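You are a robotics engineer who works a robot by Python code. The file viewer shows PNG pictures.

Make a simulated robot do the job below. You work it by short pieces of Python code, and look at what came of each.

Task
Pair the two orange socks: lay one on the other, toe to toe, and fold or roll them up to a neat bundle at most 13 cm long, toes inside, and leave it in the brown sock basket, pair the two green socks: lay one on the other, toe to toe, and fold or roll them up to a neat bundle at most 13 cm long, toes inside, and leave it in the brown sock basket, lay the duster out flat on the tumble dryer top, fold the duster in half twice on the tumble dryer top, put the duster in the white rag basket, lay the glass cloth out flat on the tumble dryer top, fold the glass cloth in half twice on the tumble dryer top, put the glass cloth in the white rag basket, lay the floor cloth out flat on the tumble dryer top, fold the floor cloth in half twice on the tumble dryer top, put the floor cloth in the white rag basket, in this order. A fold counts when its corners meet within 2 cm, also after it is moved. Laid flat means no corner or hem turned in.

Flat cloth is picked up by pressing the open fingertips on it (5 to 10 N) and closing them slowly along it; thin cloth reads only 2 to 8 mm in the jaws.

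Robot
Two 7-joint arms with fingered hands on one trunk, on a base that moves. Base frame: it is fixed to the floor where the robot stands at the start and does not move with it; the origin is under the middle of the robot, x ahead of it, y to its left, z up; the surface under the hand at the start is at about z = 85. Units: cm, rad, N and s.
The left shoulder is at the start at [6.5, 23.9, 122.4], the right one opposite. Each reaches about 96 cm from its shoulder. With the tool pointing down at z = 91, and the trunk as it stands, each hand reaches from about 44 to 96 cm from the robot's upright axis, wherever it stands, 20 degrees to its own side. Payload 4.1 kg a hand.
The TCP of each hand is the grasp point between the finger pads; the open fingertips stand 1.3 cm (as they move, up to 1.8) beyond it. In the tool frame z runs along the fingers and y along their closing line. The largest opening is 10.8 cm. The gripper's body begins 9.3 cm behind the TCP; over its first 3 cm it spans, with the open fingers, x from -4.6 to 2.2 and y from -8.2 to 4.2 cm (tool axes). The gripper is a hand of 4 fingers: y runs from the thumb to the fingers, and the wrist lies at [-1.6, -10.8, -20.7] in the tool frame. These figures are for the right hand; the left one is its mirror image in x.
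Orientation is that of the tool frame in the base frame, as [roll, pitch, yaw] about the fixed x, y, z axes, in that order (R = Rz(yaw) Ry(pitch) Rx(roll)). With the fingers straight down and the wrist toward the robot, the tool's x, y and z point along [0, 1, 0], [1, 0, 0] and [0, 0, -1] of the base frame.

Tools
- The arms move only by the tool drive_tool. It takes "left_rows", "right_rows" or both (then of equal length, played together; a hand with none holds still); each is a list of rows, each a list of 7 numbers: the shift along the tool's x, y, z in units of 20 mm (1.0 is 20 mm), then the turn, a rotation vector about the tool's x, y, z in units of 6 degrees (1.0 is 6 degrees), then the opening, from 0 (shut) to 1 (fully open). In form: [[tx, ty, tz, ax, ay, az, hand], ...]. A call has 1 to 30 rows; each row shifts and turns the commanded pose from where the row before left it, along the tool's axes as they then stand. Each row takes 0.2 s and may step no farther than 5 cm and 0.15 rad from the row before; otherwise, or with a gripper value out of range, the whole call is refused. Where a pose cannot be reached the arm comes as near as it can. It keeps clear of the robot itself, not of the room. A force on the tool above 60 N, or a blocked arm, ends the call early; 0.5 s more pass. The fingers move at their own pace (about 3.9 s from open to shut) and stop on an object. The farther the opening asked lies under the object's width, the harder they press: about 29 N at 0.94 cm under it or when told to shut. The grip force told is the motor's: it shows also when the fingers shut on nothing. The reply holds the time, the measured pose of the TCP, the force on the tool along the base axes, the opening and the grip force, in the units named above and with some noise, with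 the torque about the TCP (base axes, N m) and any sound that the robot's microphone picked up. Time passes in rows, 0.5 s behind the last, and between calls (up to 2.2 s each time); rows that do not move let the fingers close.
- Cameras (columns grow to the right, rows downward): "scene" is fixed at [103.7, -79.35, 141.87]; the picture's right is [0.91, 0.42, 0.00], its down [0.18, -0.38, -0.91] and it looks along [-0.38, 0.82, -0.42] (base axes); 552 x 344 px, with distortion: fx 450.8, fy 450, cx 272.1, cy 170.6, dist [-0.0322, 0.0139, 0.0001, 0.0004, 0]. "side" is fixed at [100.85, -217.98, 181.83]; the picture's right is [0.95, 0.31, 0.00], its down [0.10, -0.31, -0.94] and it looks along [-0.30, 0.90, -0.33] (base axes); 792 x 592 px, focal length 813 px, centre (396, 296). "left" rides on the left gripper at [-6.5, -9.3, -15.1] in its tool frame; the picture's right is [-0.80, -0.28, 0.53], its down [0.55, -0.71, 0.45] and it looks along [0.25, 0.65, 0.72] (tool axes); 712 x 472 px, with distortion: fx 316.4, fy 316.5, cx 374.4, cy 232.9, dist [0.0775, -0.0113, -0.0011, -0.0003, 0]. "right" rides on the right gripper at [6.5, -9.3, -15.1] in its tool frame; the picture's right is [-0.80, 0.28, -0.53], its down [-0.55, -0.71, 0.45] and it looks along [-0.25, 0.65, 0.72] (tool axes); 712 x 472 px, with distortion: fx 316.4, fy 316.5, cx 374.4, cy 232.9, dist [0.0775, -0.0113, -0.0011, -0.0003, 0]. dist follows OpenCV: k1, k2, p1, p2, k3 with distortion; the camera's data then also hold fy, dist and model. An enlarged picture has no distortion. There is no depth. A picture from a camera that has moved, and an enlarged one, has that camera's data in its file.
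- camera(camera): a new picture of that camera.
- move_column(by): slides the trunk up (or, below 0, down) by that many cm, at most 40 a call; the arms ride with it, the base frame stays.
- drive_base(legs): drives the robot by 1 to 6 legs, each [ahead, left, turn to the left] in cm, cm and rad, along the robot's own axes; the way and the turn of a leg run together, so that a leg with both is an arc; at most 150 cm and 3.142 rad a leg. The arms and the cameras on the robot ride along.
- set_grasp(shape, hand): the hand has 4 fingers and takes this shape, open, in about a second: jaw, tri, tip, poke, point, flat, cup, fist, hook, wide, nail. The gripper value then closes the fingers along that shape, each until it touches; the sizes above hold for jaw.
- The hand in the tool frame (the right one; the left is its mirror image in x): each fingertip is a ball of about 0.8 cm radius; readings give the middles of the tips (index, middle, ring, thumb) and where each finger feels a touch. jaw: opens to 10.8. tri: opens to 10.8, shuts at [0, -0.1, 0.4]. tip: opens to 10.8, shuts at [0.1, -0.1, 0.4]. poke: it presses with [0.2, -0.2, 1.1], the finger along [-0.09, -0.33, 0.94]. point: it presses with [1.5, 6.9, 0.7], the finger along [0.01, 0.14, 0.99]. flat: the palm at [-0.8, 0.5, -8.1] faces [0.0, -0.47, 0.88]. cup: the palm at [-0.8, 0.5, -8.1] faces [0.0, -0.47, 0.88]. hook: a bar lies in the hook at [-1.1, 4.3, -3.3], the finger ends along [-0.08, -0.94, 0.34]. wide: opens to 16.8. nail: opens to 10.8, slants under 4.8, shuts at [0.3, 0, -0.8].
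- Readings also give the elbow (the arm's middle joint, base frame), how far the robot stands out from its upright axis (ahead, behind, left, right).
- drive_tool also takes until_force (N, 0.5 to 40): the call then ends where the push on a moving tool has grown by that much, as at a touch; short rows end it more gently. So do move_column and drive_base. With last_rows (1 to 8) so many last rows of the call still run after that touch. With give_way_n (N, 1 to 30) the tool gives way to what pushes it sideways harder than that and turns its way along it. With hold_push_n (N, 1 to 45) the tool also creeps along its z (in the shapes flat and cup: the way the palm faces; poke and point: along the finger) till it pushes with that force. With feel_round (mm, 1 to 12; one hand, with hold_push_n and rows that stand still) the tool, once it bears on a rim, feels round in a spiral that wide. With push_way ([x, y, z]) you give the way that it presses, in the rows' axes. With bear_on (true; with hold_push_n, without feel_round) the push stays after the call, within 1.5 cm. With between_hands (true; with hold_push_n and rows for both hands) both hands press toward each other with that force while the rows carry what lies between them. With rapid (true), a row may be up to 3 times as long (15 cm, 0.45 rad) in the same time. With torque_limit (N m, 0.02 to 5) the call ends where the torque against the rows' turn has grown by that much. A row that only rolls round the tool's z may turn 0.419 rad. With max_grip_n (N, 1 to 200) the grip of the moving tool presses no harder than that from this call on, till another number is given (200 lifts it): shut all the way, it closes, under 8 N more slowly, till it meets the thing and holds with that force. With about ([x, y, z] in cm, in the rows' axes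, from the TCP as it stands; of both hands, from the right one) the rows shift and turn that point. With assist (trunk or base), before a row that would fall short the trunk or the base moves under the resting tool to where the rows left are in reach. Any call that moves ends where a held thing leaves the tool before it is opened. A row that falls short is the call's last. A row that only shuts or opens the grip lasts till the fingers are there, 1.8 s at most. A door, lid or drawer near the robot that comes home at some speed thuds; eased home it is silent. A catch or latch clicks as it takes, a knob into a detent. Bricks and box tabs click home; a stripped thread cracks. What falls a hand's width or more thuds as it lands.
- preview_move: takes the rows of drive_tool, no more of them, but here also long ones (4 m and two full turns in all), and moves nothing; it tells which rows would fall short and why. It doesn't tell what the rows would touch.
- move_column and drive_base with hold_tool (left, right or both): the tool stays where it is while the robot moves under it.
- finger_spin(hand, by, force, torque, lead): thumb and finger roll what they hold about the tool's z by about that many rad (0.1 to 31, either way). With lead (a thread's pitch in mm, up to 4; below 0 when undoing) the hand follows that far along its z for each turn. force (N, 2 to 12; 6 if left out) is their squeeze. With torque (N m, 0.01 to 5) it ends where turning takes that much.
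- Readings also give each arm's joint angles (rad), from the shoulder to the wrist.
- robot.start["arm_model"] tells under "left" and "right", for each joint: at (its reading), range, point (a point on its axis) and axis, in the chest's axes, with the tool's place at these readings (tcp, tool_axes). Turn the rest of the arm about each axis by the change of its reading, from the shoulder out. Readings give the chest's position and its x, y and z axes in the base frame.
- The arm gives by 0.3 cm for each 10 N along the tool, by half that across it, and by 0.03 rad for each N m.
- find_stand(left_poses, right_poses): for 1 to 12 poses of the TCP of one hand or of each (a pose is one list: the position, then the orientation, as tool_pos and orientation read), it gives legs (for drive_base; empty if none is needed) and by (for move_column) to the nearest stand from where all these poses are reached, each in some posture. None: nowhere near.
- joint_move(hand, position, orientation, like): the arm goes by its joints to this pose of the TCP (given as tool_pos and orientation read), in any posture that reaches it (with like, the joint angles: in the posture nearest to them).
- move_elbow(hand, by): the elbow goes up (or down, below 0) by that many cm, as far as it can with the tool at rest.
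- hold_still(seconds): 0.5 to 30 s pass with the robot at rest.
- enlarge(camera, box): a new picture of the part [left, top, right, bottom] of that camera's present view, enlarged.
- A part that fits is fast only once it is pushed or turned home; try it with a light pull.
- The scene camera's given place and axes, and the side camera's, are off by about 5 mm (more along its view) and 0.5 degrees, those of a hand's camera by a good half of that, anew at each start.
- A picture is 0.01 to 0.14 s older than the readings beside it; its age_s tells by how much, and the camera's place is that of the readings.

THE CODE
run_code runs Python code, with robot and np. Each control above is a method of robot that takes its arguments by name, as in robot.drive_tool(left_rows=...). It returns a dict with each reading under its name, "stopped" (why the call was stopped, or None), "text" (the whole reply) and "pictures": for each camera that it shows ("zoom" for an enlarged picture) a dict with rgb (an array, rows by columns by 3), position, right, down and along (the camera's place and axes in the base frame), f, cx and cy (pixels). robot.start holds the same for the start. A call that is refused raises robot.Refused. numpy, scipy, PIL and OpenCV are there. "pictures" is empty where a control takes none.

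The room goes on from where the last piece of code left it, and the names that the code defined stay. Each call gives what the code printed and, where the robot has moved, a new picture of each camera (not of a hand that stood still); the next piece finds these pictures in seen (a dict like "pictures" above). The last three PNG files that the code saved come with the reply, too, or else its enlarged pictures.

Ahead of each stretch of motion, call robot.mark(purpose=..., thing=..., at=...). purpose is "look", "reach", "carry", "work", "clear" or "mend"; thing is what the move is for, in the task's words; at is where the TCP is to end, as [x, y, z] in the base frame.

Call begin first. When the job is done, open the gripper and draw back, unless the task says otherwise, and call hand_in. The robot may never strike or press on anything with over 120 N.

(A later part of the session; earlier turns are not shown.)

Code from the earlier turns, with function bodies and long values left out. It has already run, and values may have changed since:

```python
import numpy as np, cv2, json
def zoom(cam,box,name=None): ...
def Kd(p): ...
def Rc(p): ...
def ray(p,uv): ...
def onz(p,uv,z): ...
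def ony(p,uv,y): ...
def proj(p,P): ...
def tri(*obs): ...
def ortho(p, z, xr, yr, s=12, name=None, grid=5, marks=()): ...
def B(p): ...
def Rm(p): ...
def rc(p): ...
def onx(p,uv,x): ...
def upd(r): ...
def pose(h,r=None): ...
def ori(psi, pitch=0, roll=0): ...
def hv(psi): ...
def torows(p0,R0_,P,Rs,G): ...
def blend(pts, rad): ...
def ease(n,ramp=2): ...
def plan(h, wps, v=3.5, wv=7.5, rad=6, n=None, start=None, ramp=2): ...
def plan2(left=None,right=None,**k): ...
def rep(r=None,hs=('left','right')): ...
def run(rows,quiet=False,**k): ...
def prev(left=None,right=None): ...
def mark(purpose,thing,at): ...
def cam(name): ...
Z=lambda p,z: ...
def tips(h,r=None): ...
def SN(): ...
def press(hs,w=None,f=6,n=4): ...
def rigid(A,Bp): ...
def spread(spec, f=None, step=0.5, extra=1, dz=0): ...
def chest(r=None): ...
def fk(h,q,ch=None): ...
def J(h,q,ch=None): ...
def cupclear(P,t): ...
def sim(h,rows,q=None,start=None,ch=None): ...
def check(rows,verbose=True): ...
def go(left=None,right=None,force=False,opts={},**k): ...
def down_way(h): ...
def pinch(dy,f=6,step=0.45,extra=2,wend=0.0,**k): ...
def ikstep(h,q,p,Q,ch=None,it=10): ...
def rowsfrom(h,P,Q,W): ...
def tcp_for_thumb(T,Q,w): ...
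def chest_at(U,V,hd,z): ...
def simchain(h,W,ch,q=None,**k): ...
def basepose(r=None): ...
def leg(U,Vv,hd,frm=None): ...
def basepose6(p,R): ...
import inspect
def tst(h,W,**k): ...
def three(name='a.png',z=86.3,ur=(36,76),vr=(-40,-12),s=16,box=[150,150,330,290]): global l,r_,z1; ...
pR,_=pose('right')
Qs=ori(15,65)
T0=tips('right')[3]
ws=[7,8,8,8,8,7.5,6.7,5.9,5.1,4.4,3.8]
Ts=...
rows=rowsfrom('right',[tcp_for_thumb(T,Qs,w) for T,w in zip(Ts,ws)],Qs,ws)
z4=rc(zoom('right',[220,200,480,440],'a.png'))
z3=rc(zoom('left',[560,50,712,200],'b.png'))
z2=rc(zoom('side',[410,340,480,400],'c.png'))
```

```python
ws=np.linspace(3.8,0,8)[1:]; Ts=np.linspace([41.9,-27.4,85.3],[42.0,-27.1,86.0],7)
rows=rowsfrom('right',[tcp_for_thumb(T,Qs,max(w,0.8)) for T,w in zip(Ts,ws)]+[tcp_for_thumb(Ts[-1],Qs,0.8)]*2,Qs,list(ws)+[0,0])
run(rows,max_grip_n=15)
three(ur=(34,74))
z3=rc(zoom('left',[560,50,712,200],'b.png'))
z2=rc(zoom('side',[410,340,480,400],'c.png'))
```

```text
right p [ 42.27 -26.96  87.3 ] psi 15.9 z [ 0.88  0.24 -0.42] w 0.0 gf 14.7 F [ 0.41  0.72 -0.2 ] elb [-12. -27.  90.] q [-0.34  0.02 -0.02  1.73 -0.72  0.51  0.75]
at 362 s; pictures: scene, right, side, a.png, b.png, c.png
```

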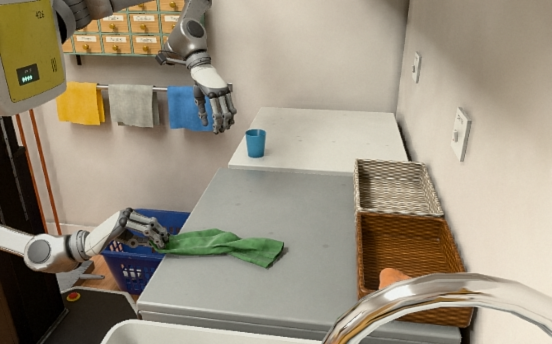

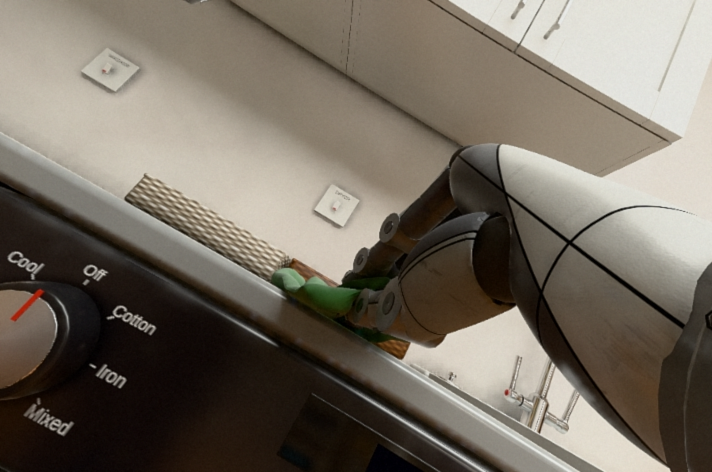

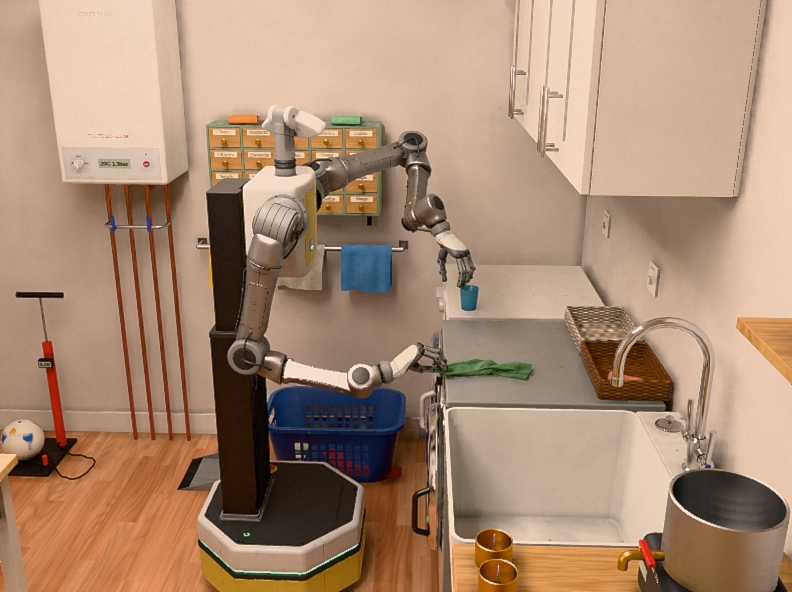

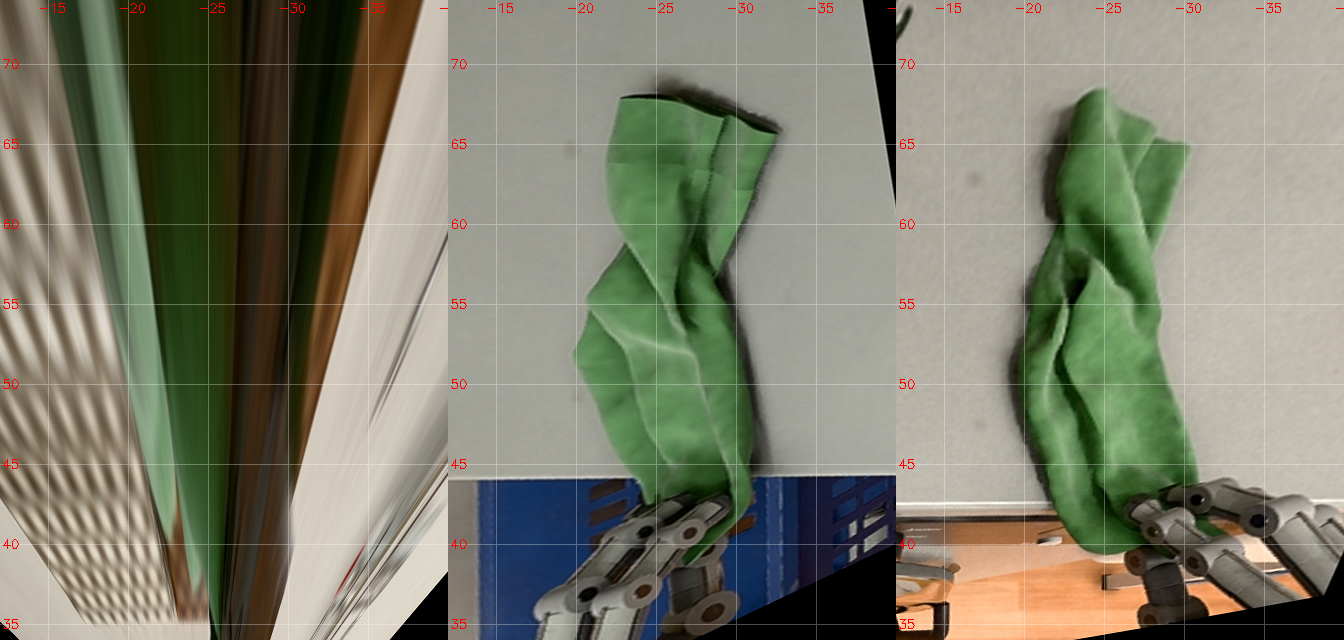

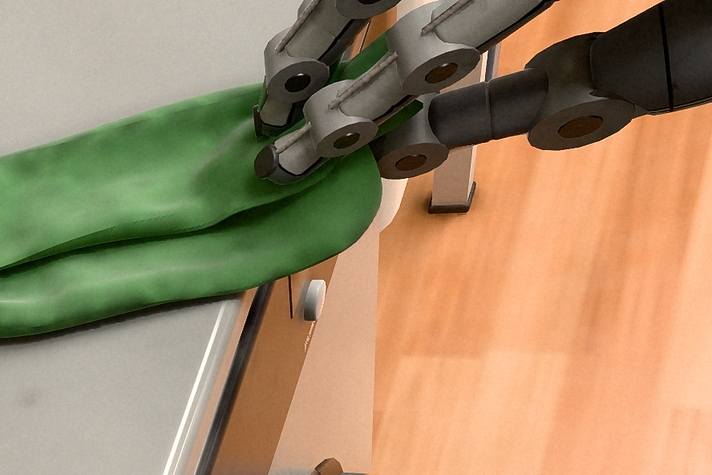

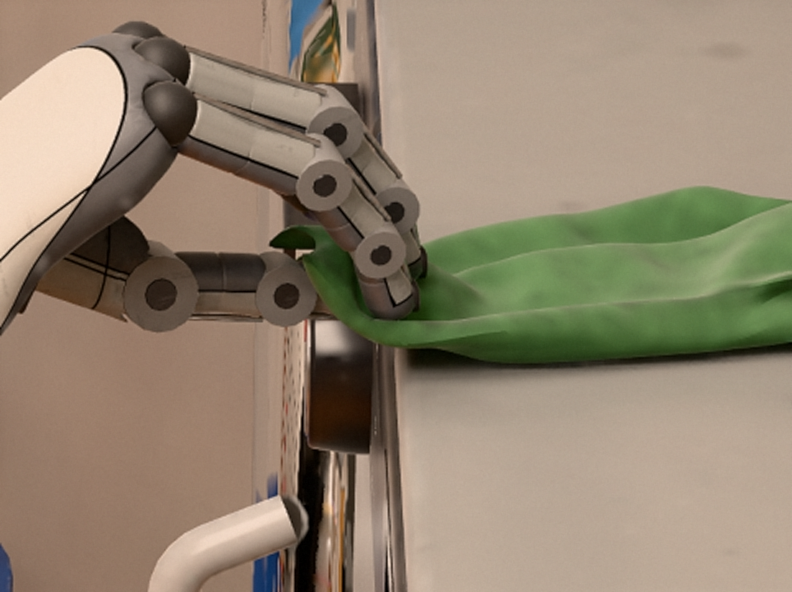

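```python
import linecache
ks=[k for k in linecache.cache if k.startswith('<')]
print(len(ks),ks[:5],ks[-3:])
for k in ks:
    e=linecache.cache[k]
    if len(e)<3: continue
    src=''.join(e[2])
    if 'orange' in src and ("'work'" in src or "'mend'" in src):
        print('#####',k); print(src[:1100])
```

```text
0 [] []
at 362 s; pictures: none, as the robot has not moved
```

```python
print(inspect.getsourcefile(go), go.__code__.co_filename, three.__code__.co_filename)
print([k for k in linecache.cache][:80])
```

```text
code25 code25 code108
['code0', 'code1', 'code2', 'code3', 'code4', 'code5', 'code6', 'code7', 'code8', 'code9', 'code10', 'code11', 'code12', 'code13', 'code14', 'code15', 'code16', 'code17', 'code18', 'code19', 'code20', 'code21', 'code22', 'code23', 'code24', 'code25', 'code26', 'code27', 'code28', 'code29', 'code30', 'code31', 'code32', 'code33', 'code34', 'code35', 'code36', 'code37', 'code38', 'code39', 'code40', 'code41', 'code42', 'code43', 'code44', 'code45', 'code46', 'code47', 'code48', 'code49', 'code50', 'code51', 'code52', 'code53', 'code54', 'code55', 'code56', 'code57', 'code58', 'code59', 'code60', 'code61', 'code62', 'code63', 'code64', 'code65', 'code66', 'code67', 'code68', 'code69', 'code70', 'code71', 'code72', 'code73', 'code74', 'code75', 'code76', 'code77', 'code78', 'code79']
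at 362 s; pictures: none, as the robot has not moved
```

```python
import re
out=''
for i in range(45,80):
    src=''.join(linecache.cache['code%d'%i][2])
    L=[x for x in src.split('\n') if re.search(r"mark\(|go\(|pinch\(|spread\(|ori\(|drive_base|press\(",x)]
    if L and i<72: out+='## %d\n'%i+'\n'.join(x[:260] for x in L)+'\n'
print(out[:9000])
```

```text
## 46
mark('mend','orange socks',[63.5,-21,88])
r=go(right=[([41.5,-22,112],ori(0,0)),([42,-22,106.5],),([50,-22,103],ori(2,-5)),([57.5,-21.5,96.5],ori(4,-15)),([63.3,-21,88.3],ori(6,-25))],v=2.4,wv=6,rad=4)
## 47
mark('mend','orange socks',[66.6,-22.5,87.2])
r=go(right=[([66.6,-22.5,87.2],ori(-4,-25))],v=1.0,wv=4)
mark('clear','orange socks',[66,-24,95])
r=spread({'right':(2.2,-0.45)},step=0.5,extra=0)
r=go(right=[(pr+[3.0,-0.3,0.8],ori(-4,-15)),([67,-24,94],ori(0,-5),4.5),([50,-30,99],ori(15,15))],v=2.8,wv=6,rad=3)
## 48
mark('reach','orange socks',[41,-27.2,85])
r=go(right=[([39,-31,95],ori(22,42),6),([35.3,-29.8,85.0],ori(25,62),6)],v=2.6,wv=7,rad=4)
## 49
    W=[([39,-31,95],ori(psi,pt*.65),6),([36,-29.5,85.5],ori(psi,pt),6),([41,-27.2,85],),([41,-27,87],),([47,-24,97],ori(psi,10)),([59,-21,89],ori(0,-35))]
## 50
mark('reach','orange socks',G0)
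r=go(right=[([40,-30.5,94],ori(30,36),5),(G0-5*d+[0,0,0.6],ori(32,48),5)],v=2.4,wv=6,rad=4)
## 51
r=go(right=[(G0,)],v=1.2,opts=dict(until_force=6))
## 52
mark('work','orange socks',P[-1])
## 55
Qs=ori(25,65)
mark('mend','orange socks',tcp_for_thumb([41.8,-27.4,80.5],Qs,7))
r=go(right=[(tcp_for_thumb([38.2,-28.4,85.6],ori(29,55),3),ori(29,55),3.0)],n=6)
r=go(right=[(tcp_for_thumb([38.0,-28.6,80.4],Qs,7),Qs,7.0)],n=8)
r=go(right=[(tcp_for_thumb([41.7,-27.4,80.5],Qs,7),Qs,7.0)],v=1.0,opts=dict(until_force=6))
## 57
mark('work','orange socks',tcp_for_thumb(Ts[-1],Qs,0))
## 58
Rr=[([41.9,-26.3,88.8],ori(25,54)),([44.8,-24.7,92.6],ori(22,30)),([50,-22.6,94.0],ori(14,0)),([54.8,-21.5,92],ori(6,-24)),([56.8,-21.2,88.2],ori(3,-35))]
mark('work','orange socks',Rr[-1][0])
r=go(right=Rr,v=1.8,wv=6,rad=2)
## 59
r=go(right=[([57.5,-20.6,88.0],ori(5,-35))],v=0.8,n=3)
mark('clear','orange socks',[52,-22,94])
r=spread({'right':(2.2,-0.45)},step=0.5,extra=0)
r=go(right=[(pr+[3.2,0,0.9],ori(5,-25)),([59,-21.5,94.5],ori(8,-8),3.6),([50,-22.5,94.5],ori(16,20),3.6)],v=2.4,wv=6,rad=3)
## 60
Qs=ori(20,16); d=hv(20)
mark('reach','orange socks',g)
r=go(right=[(g+[-.5,0,2.5],Qs,3.4),(g,)],v=1.5,rad=2)
mark('work','orange socks',g)
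r=pinch({'right':0.45},f=4,max_grip_n=15,push_way=down_way('right'))
## 61
Rr=[([53.0,-21,91.5],ori(16,5)),([57,-21.6,94.6],ori(5,-12)),([62,-22.6,93.8],ori(-10,-28)),([64.6,-23.2,90.0],ori(-18,-38))]
mark('work','orange socks',Rr[-1][0])
r=go(right=Rr,v=1.6,wv=6,rad=2)
## 62
mark('work','orange socks',[66.3,-23.7,88.6])
r=go(right=[([66.4,-23.7,88.7],ori(-18,-38))],v=0.8,n=4)
mark('clear','orange socks',[70,-24.5,95])
r=spread({'right':(2.6,-0.45)},step=0.5,extra=0)
r=go(right=[(pr+[3.6,-1.0,0.6],ori(-18,-24)),([70,-24.5,95],ori(-12,-8),5)],v=1.6,wv=5,rad=2)
## 63
Qs=ori(8,22); d=hv(8)
mark('reach','orange socks',g)
r=go(right=[([60,-23.3,95],ori(4,12),4.6),(g+[-.8,0,3],Qs,4.6),(g,)],v=2.0,rad=3)
mark('work','orange socks',g)
r=pinch({'right':0.42},f=3,max_grip_n=15,push_way=down_way('right'))
## 64
mark('carry','orange socks',[91,-35,89])
r=go(right=[([62.5,-23,94],ori(8,26)),([72,-30,101],ori(5,28))],v=2.2,rad=4)
        q,e=ikstep('right',ST['r']['right_joint angles'],np.array([91,-35,89.]),ori(5,pt),chest_at(U,V,hd,z),it=60);print(U,V,hd,z,pt,round(e,2),q)
## 65
    simchain('right',[([92,-35,104],ori(0,38)),([97.3,-35,96],ori(0,40)),([95.5,-35,91.5],ori(0,30)),([91,-35,89],ori(0,15))],chest_at(U,Vv,hd,z))
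## 66
mark('carry','orange socks',[91,-35,89])
r=upd(robot.drive_base(legs=[leg(5.3,-3,0)],hold_tool='right')); rep(); print(basepose(),r['stands out'])
r=go(right=[([88,-34.5,103],ori(2,36)),([96.8,-35.3,101],ori(0,40)),([97.3,-35.3,95.2],ori(0,40))],v=2.6,rad=4)
## 67
r=go(right=[([96.6,-35.2,93.3],ori(0,38)),([93.5,-35,90.6],ori(0,28)),([90.3,-35,88.7],ori(0,17))],v=1.2,wv=4,rad=2,opts=dict(until_force=7))
## 68
mark('clear','orange socks',[88,-33,101])
r=go(right=[([89.6,-35,88.5],ori(0,9),4.6)],n=9,opts=dict(until_force=7))
r=go(right=[([89.0,-35,95],ori(0,9),5.0),([84,-35,101],ori(0,9))],v=2.0,rad=3)
## 69
    simchain('right',[([78,15,104],ori(10,5)),(Z(c1,96),ori(14,0)),(c1,)],ch)
    simchain('left',[([78,52,102],ori(-5,5)),(Z(c2,96),ori(-5,0)),(c2,)],ch)
## 70
W1=[([63,26,101],ori(-35,4)),(Z(g1,95),ori(-50,4)),(g1,),(Z(g1,92),),([72,32,104],ori(-60,4)),([70,15,114],ori(-85,4)),([69,-22,114],ori(-120,4)),([66,-23,109],),([54,-23,99],ori(-125,-5)),([41.5,-26,87],ori(-125,-15))]
W2=[([42,-26,96],ori(-110,0)),([55,10,102],ori(-30,0)),(Z(g2,97),ori(30,4)),(g2,),(Z(g2,92),),([72,55,104],ori(20,4)),([68,30,115],ori(10,10)),([69,-22,114],ori(15,10)),([54,-23,99],ori(20,20)),([41.5,-26,87],ori(20,30))]
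## 71
mark('reach','green socks',Z(g1,92))
r=go(left=[([63.3,27,101],ori(-35,4),5.0),(Z(g1,97),ori(-48,4)),(Z(g1,91.5),ori(-48,4))],right=[([72,-42,104],ori(10,10)),([56,-50,104],ori(20,14))],v=3,rad=5)
at 362 s; pictures: none, as the robot has not moved
```

```python
Rr=[((42.4,-26.7,89.4),ori(15,54)),((45,-26,93),ori(13,30)),((49.5,-25.3,94.3),ori(8,0)),((54,-24.9,92.4),ori(2,-24)),((56,-24.8,89.2),ori(0,-35))]
mark('work','green socks',Rr[-1][0])
go(right=Rr,v=1.8,wv=6,rad=2)
three(ur=(34,74))
z3=rc(zoom('left',[380,40,660,220],'b.png'))
z2=rc(zoom('side',[430,330,545,400],'c.png'))
```

```text
chk right n 20 cup 52 cupboard 33 top 17 margin 0.25(j4) err 0.00 elb [ 30. -45. 113.] q [ 0.95  0.7  -0.95  1.48  1.13 -1.56  0.84]
right p [ 56.   -24.86  89.2 ] psi 0.3 z [-0.57  0.   -0.82] w 0.0 gf 15.1 F [ 1.92 -2.41 -1.6 ] elb [ 29. -45. 112.] q [ 0.92  0.69 -0.9   1.49  1.1  -1.59  0.83]
at 366 s; pictures: scene, right, side, a.png, b.png, c.png
```

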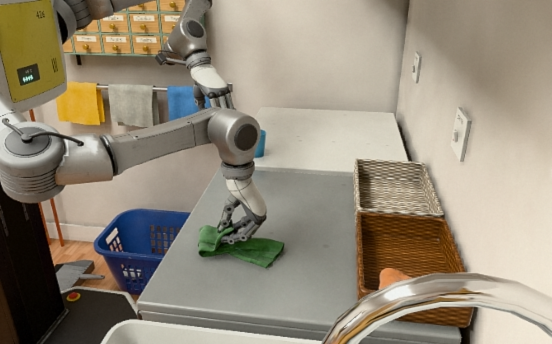

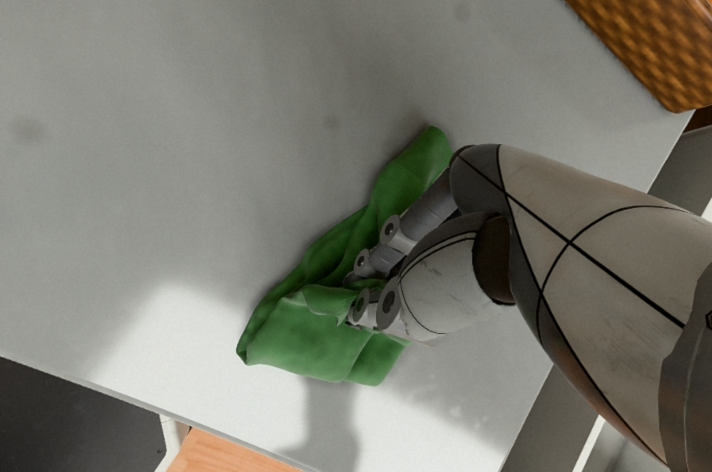

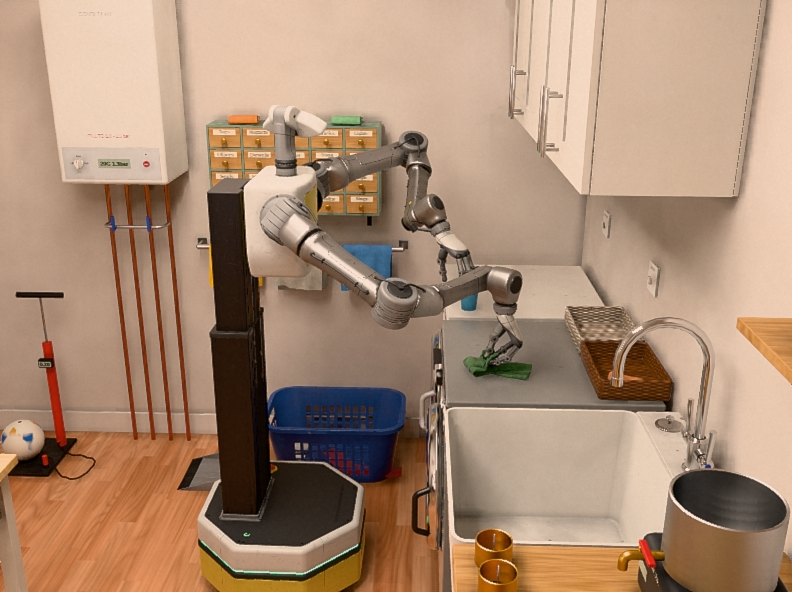

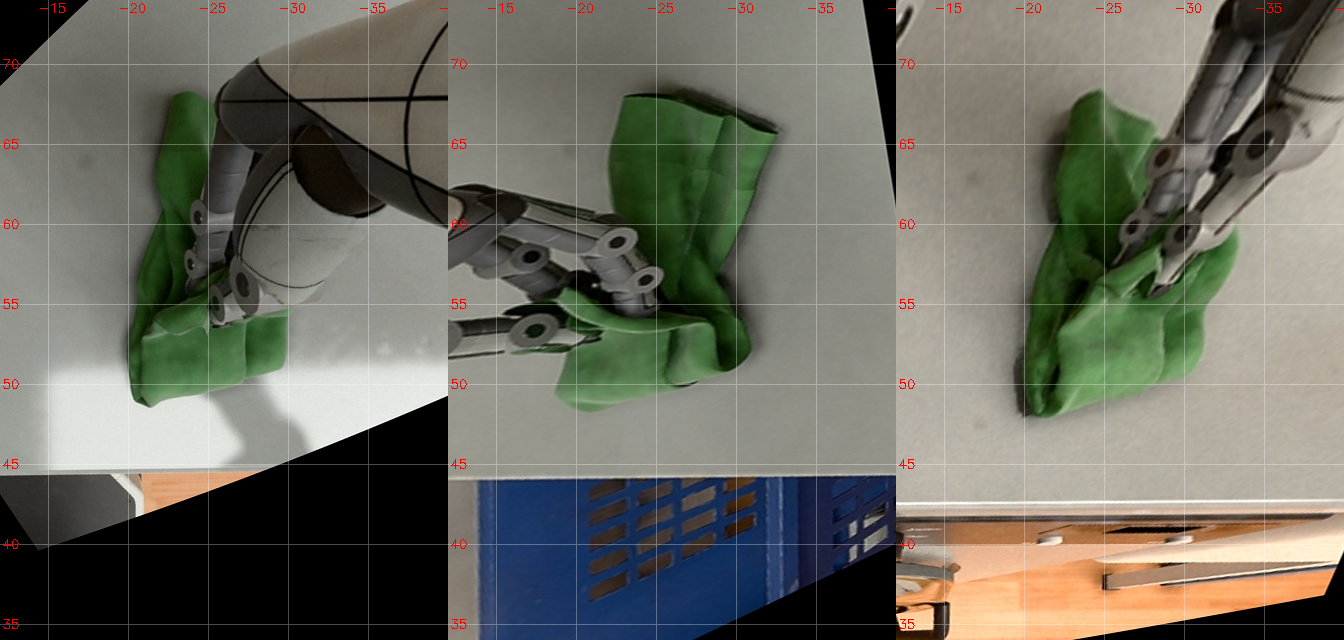

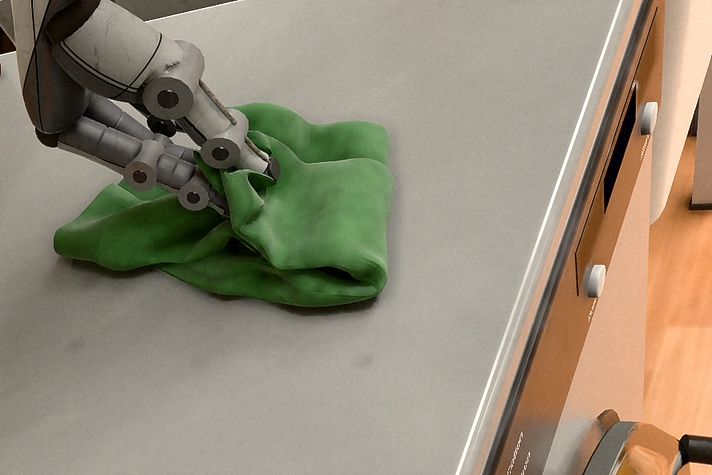

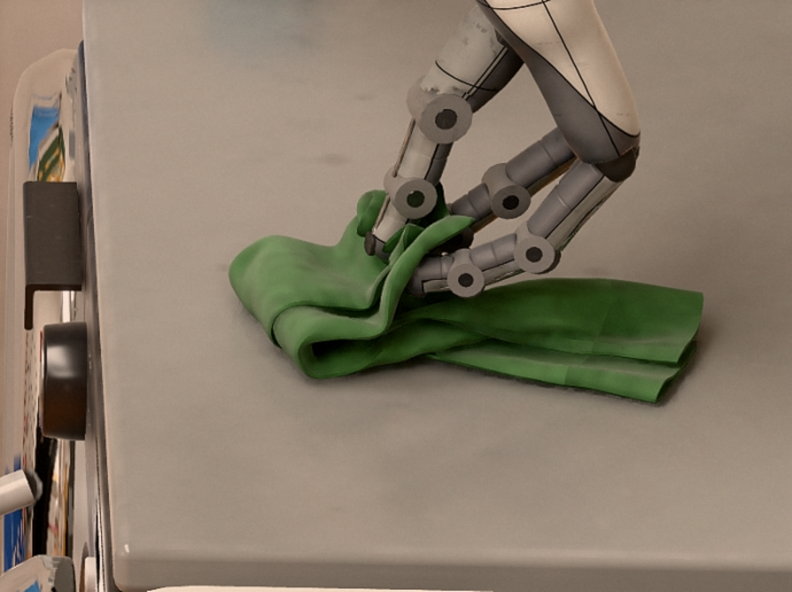

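```python
go(right=[((56.6,-24.5,88.8),ori(3,-35))],v=0.8,n=3)
mark('clear','green socks',[51,-25.5,95])
spread({'right':(2.2,-0.45)},step=0.5,extra=0)
pr,_=pose('right')
go(right=[(pr+[3.2,0,1.0],ori(3,-25)),((58.5,-25,95),ori(6,-8),3.6),((50.5,-25.5,95),ori(14,18),3.6)],v=2.4,wv=6,rad=3)
three(ur=(38,74))
z3=rc(zoom('left',[380,40,660,220],'b.png'))
z2=rc(zoom('side',[440,335,545,400],'c.png'))
```

```text
chk right n 3 cup 51 cupboard 34 top 22 margin 0.42(j6) err 0.00 elb [ 30. -44. 112.] q [ 0.94  0.67 -0.92  1.45  1.1  -1.57  0.77]
right p [ 56.64 -24.47  88.81] psi 2.8 z [-0.57 -0.02 -0.82] w 0.0 gf 14.6 F [ 1.38 -1.74 -1.9 ] elb [ 30. -44. 112.] q [ 0.94  0.67 -0.92  1.45  1.1  -1.57  0.77]
right p [ 56.08 -24.47  89.18] psi 2.8 z [-0.57 -0.02 -0.82] w 1.95 gf 0.1 F [ 2.21 -1.76 -4.1 ] elb [ 30. -44. 112.] q [ 0.93  0.68 -0.91  1.48  1.1  -1.59  0.79]
 chk right n 12 cup 51 cupboard 32 top 22 margin 0.31(j4) err 0.00 elb [ 12. -57. 107.] q [ 0.38  0.97 -0.79  2.21  0.15 -1.02  1.03]
right p [ 50.44 -25.59  95.07] psi 14.5 z [ 0.3   0.07 -0.95] w 3.35 gf 0.1 F [ 1.75 -0.8  -1.9 ] elb [ 12. -56. 107.] q [ 0.38  0.97 -0.79  2.21  0.16 -1.02  1.02]
at 372 s; pictures: scene, right, side, a.png, b.png, c.png
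```

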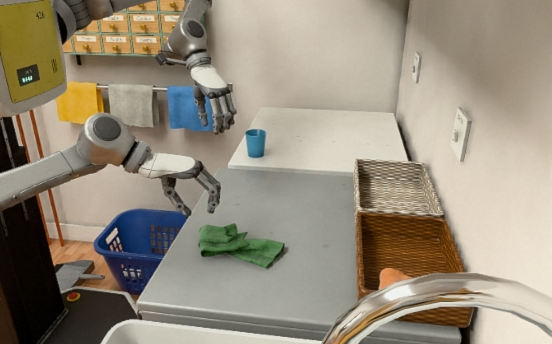

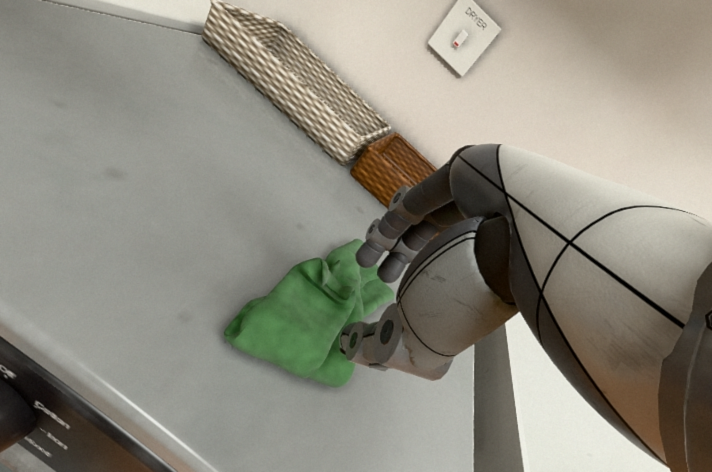

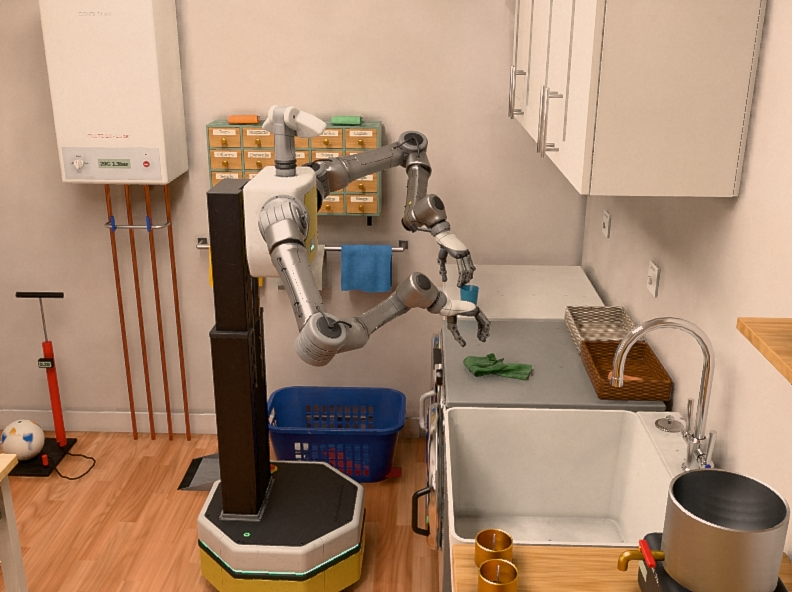

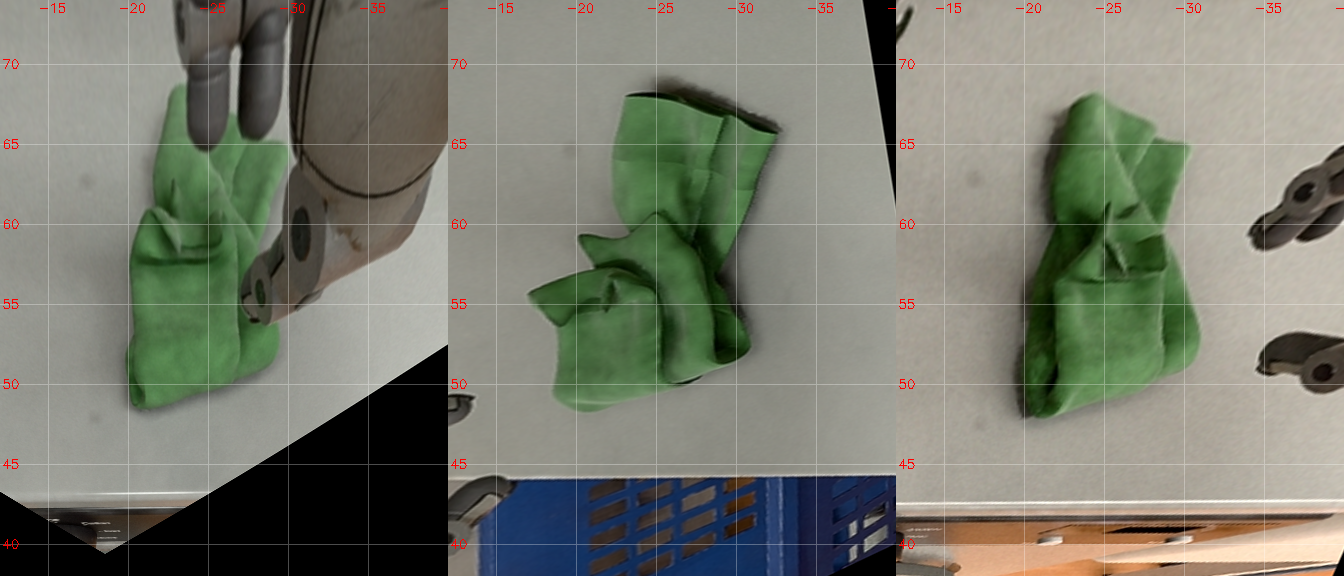

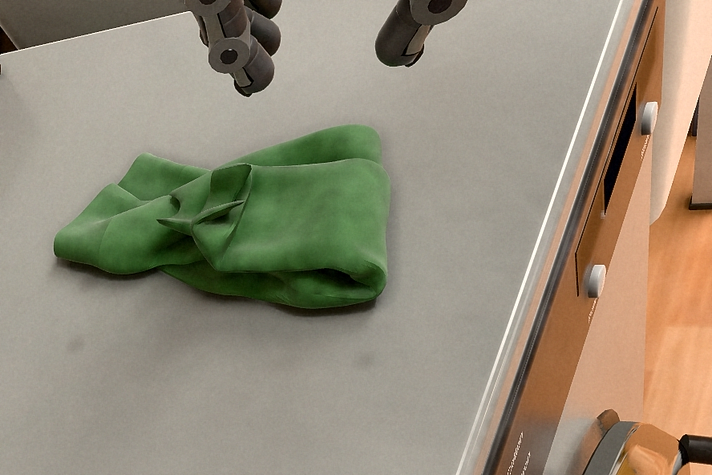

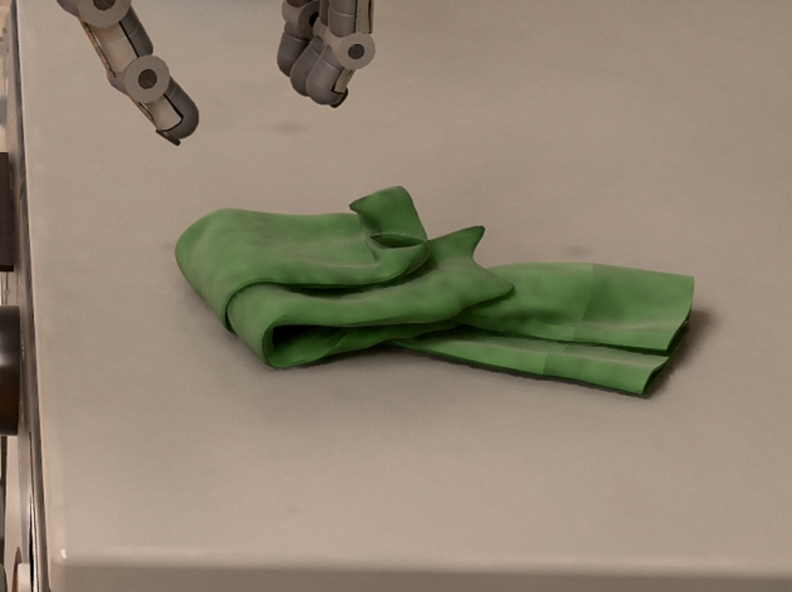

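```python
Qs=ori(16,16); g=tcp_for_thumb((48.2,-25.9,85.95),Qs,3.6); print(g)
mark('reach','green socks',g)
go(right=[(g+[-.5,0,2.5],Qs,3.6),(g,)],v=1.5,rad=2)
mark('work','green socks',g)
pinch({'right':0.45},f=4,max_grip_n=15,push_way=down_way('right'))
z3=rc(zoom('left',[380,40,660,220],'b.png'))
z2=rc(zoom('side',[440,335,545,400],'c.png'))
```

```text
[ 50.53 -25.08  86.97]
 chk right n 8 cup 55 cupboard 46 top 16 margin 0.31(j4) err 0.00 elb [ 11. -55. 103.] q [ 0.32  0.88 -0.84  2.04  0.08 -0.87  0.98]
right p [ 50.53 -25.05  87.09] psi 16.0 z [ 0.27  0.08 -0.96] w 3.37 gf 0.0 F [-0.74 -2.28  1.7 ] elb [ 11. -54. 104.] q [ 0.32  0.88 -0.84  2.04  0.07 -0.87  0.99]
  > right_touch: [-, -, -, [0.12, -2.98, 1.32]]
right p [ 52.06 -24.64  86.36] psi 15.9 z [ 0.27  0.07 -0.96] w 1.5 gf 14.7 F [-0.85 -1.94  4.1 ] elb [ 12. -53. 103.] q [ 0.35  0.85 -0.85  1.98  0.07 -0.85  0.98]
at 377 s; pictures: scene, right, side, b.png, c.png
```

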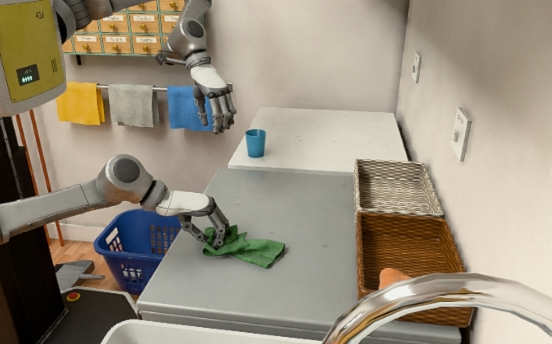

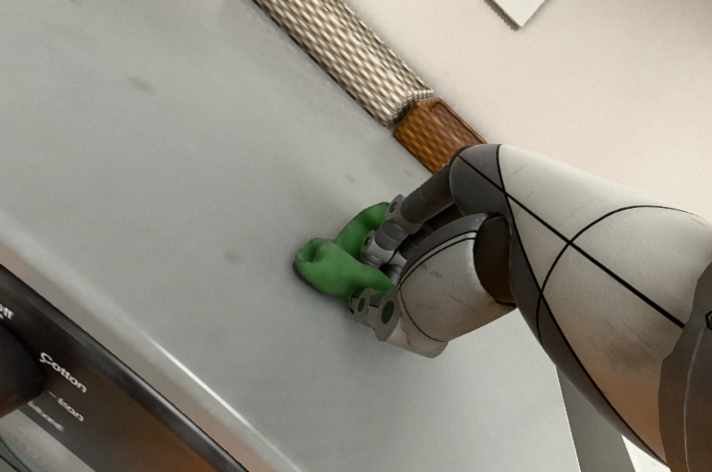

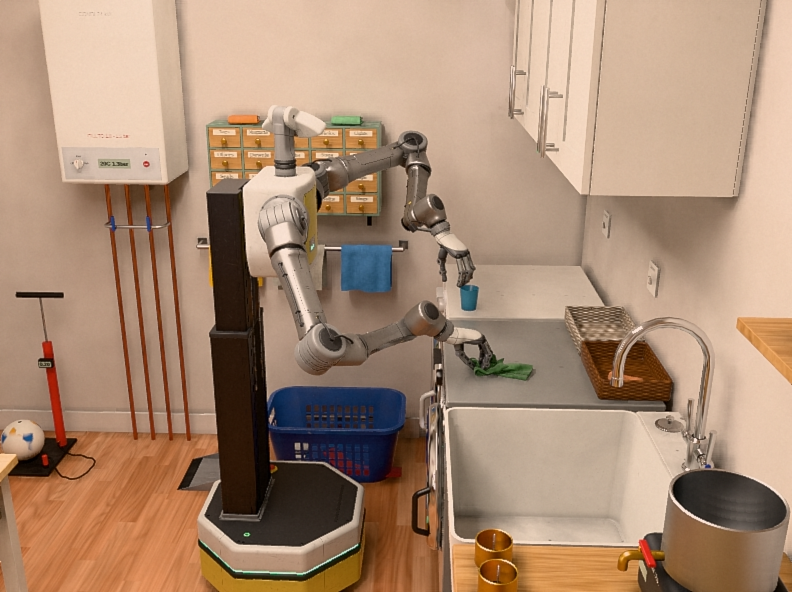

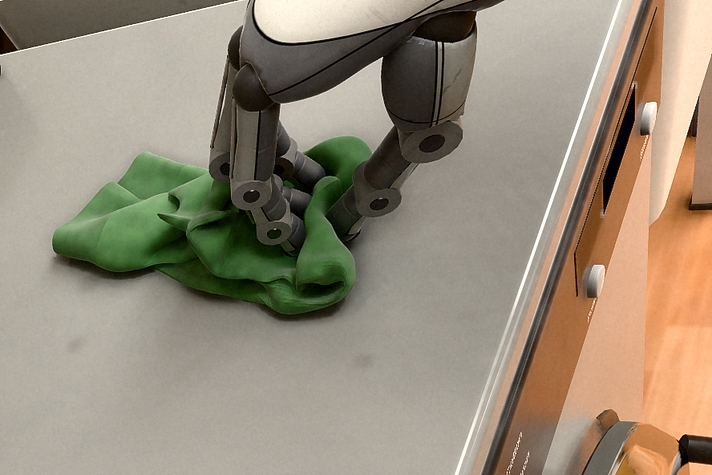

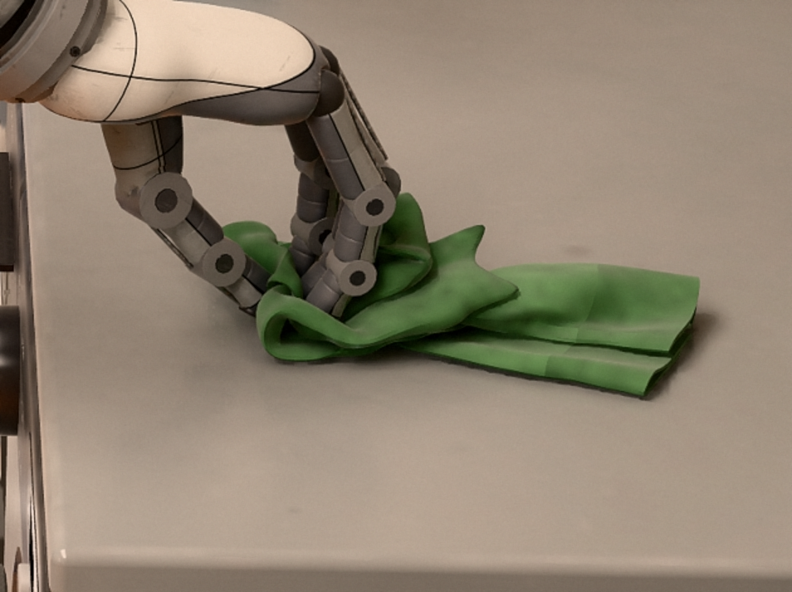

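```python
Rr=[((52.9,-24.6,91.3),ori(13,5)),((56.6,-24.9,94.2),ori(4,-12)),((61.3,-25.5,93.6),ori(-8,-28)),((64.2,-26,90.3),ori(-16,-38))]
mark('work','green socks',Rr[-1][0])
go(right=Rr,v=1.6,wv=6,rad=2)
three(ur=(44,76))
z3=rc(zoom('left',[380,40,660,220],'b.png'))
z2=rc(zoom('side',[460,335,555,400],'c.png'))
```

```text
chk right n 15 cup 53 cupboard 29 top 16 margin 0.45(j6) err 0.00 elb [ 34. -37. 116.] q [ 1.11  0.52 -0.91  0.93  1.15 -1.55  0.8 ]
right p [ 64.3  -25.93  90.01] psi -15.9 z [-0.6   0.17 -0.78] w 1.02 gf 15.3 F [ 0.66 -0.6  -1.5 ] elb [ 34. -37. 115.] q [ 1.1   0.52 -0.88  0.93  1.13 -1.56  0.79]
at 380 s; pictures: scene, right, side, a.png, b.png, c.png
```

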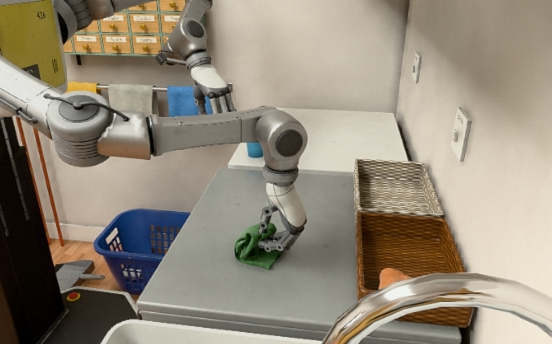

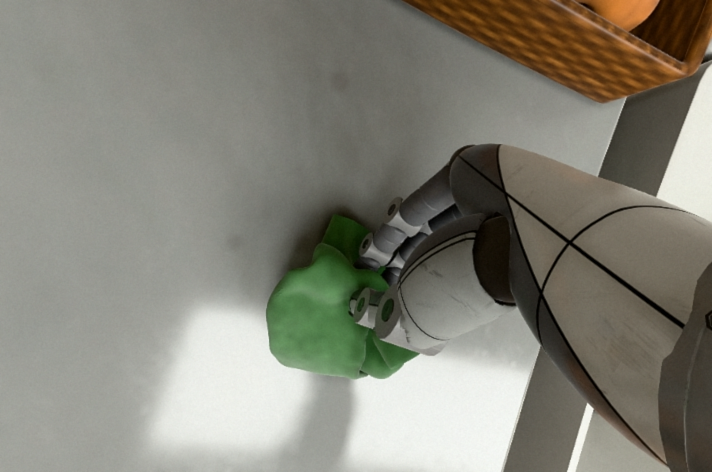

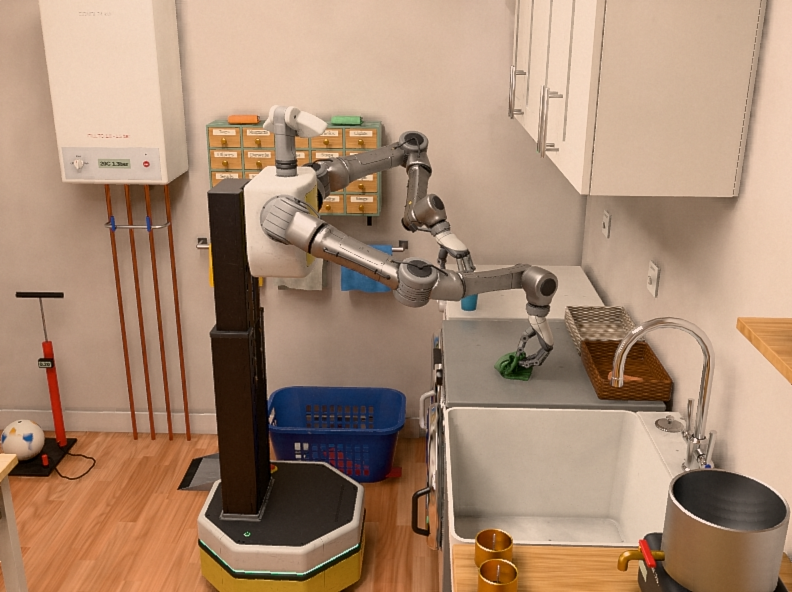

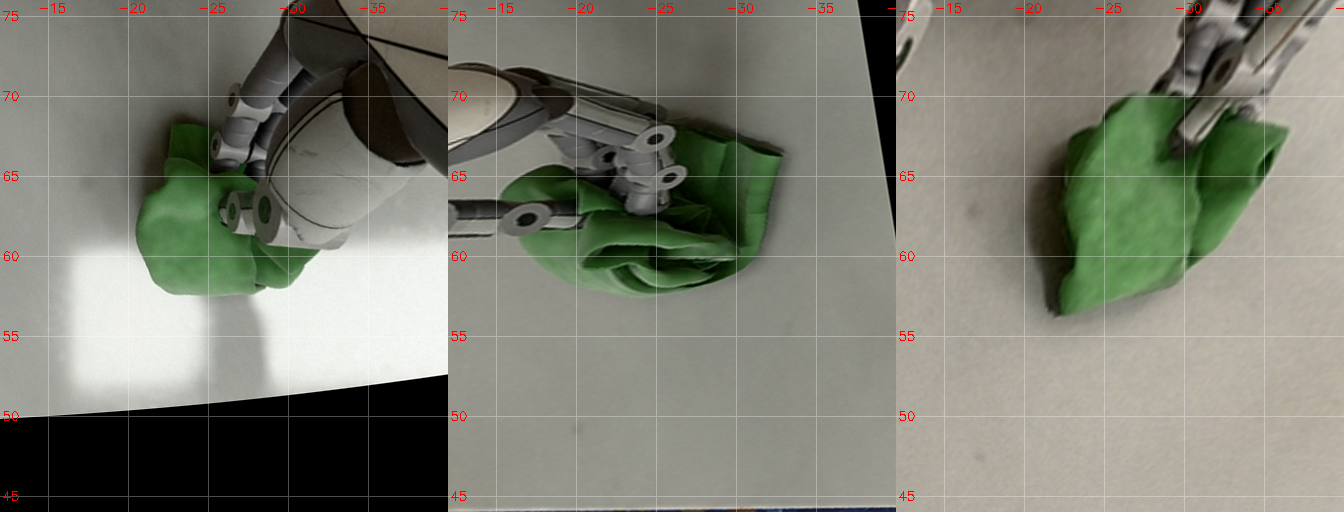

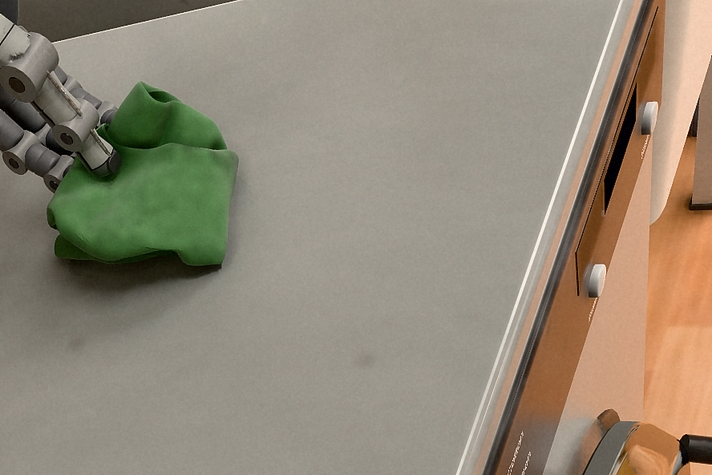

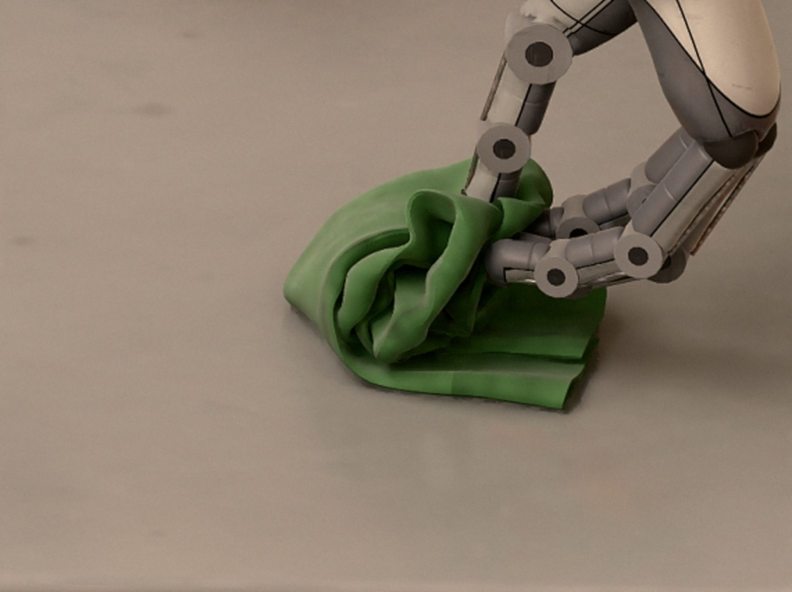

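```python
mark('work','green socks',[66.4,-26,88.8])
go(right=[((66.4,-26,88.8),ori(-16,-38))],v=0.8,n=4)
mark('clear','green socks',[66,-27,96])
spread({'right':(2.6,-0.45)},step=0.5,extra=0)
pr,_=pose('right')
go(right=[(pr+[3.6,-1.0,0.6],ori(-16,-24)),((69,-27,95),ori(-10,-8),5),((61,-26.5,96.5),ori(4,12),5)],v=1.8,wv=5,rad=2)
three(ur=(48,78),z=87)
z3=rc(zoom('left',[360,50,560,200],'b.png'))
z2=rc(zoom('side',[470,335,565,400],'c.png'))
```

```text
chk right n 4 cup 56 cupboard 32 top 22 margin 0.45(j6) err 0.00 elb [ 36. -33. 117.] q [ 1.18  0.42 -0.92  0.66  1.15 -1.48  0.67]
right p [ 66.29 -26.07  88.78] psi -16.1 z [-0.59  0.17 -0.79] w 1.01 gf 15.1 F [ 1.34  0.35 -3.1 ] elb [ 36. -33. 117.] q [ 1.17  0.42 -0.91  0.67  1.14 -1.49  0.67]
right p [ 65.58 -25.82  89.32] psi -16.2 z [-0.59  0.17 -0.79] w 2.53 gf 0.1 F [ 3.03 -1.05 -3.2 ] elb [ 35. -34. 116.] q [ 1.14  0.46 -0.9   0.79  1.13 -1.52  0.73]
 chk right n 14 cup 54 cupboard 29 top 22 margin 0.50(j6) err 0.00 elb [ 22. -53. 110.] q [ 0.69  0.9  -0.88  1.92  0.36 -1.12  1.09]
right p [ 61.03 -26.52  96.47] psi 4.2 z [ 0.21  0.02 -0.98] w 4.91 gf 0.1 F [-0.45 -1.23 -1.  ] elb [ 22. -53. 111.] q [ 0.71  0.91 -0.9   1.92  0.37 -1.11  1.1 ]
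at 388 s; pictures: scene, right, side, a.png, b.png, c.png
```

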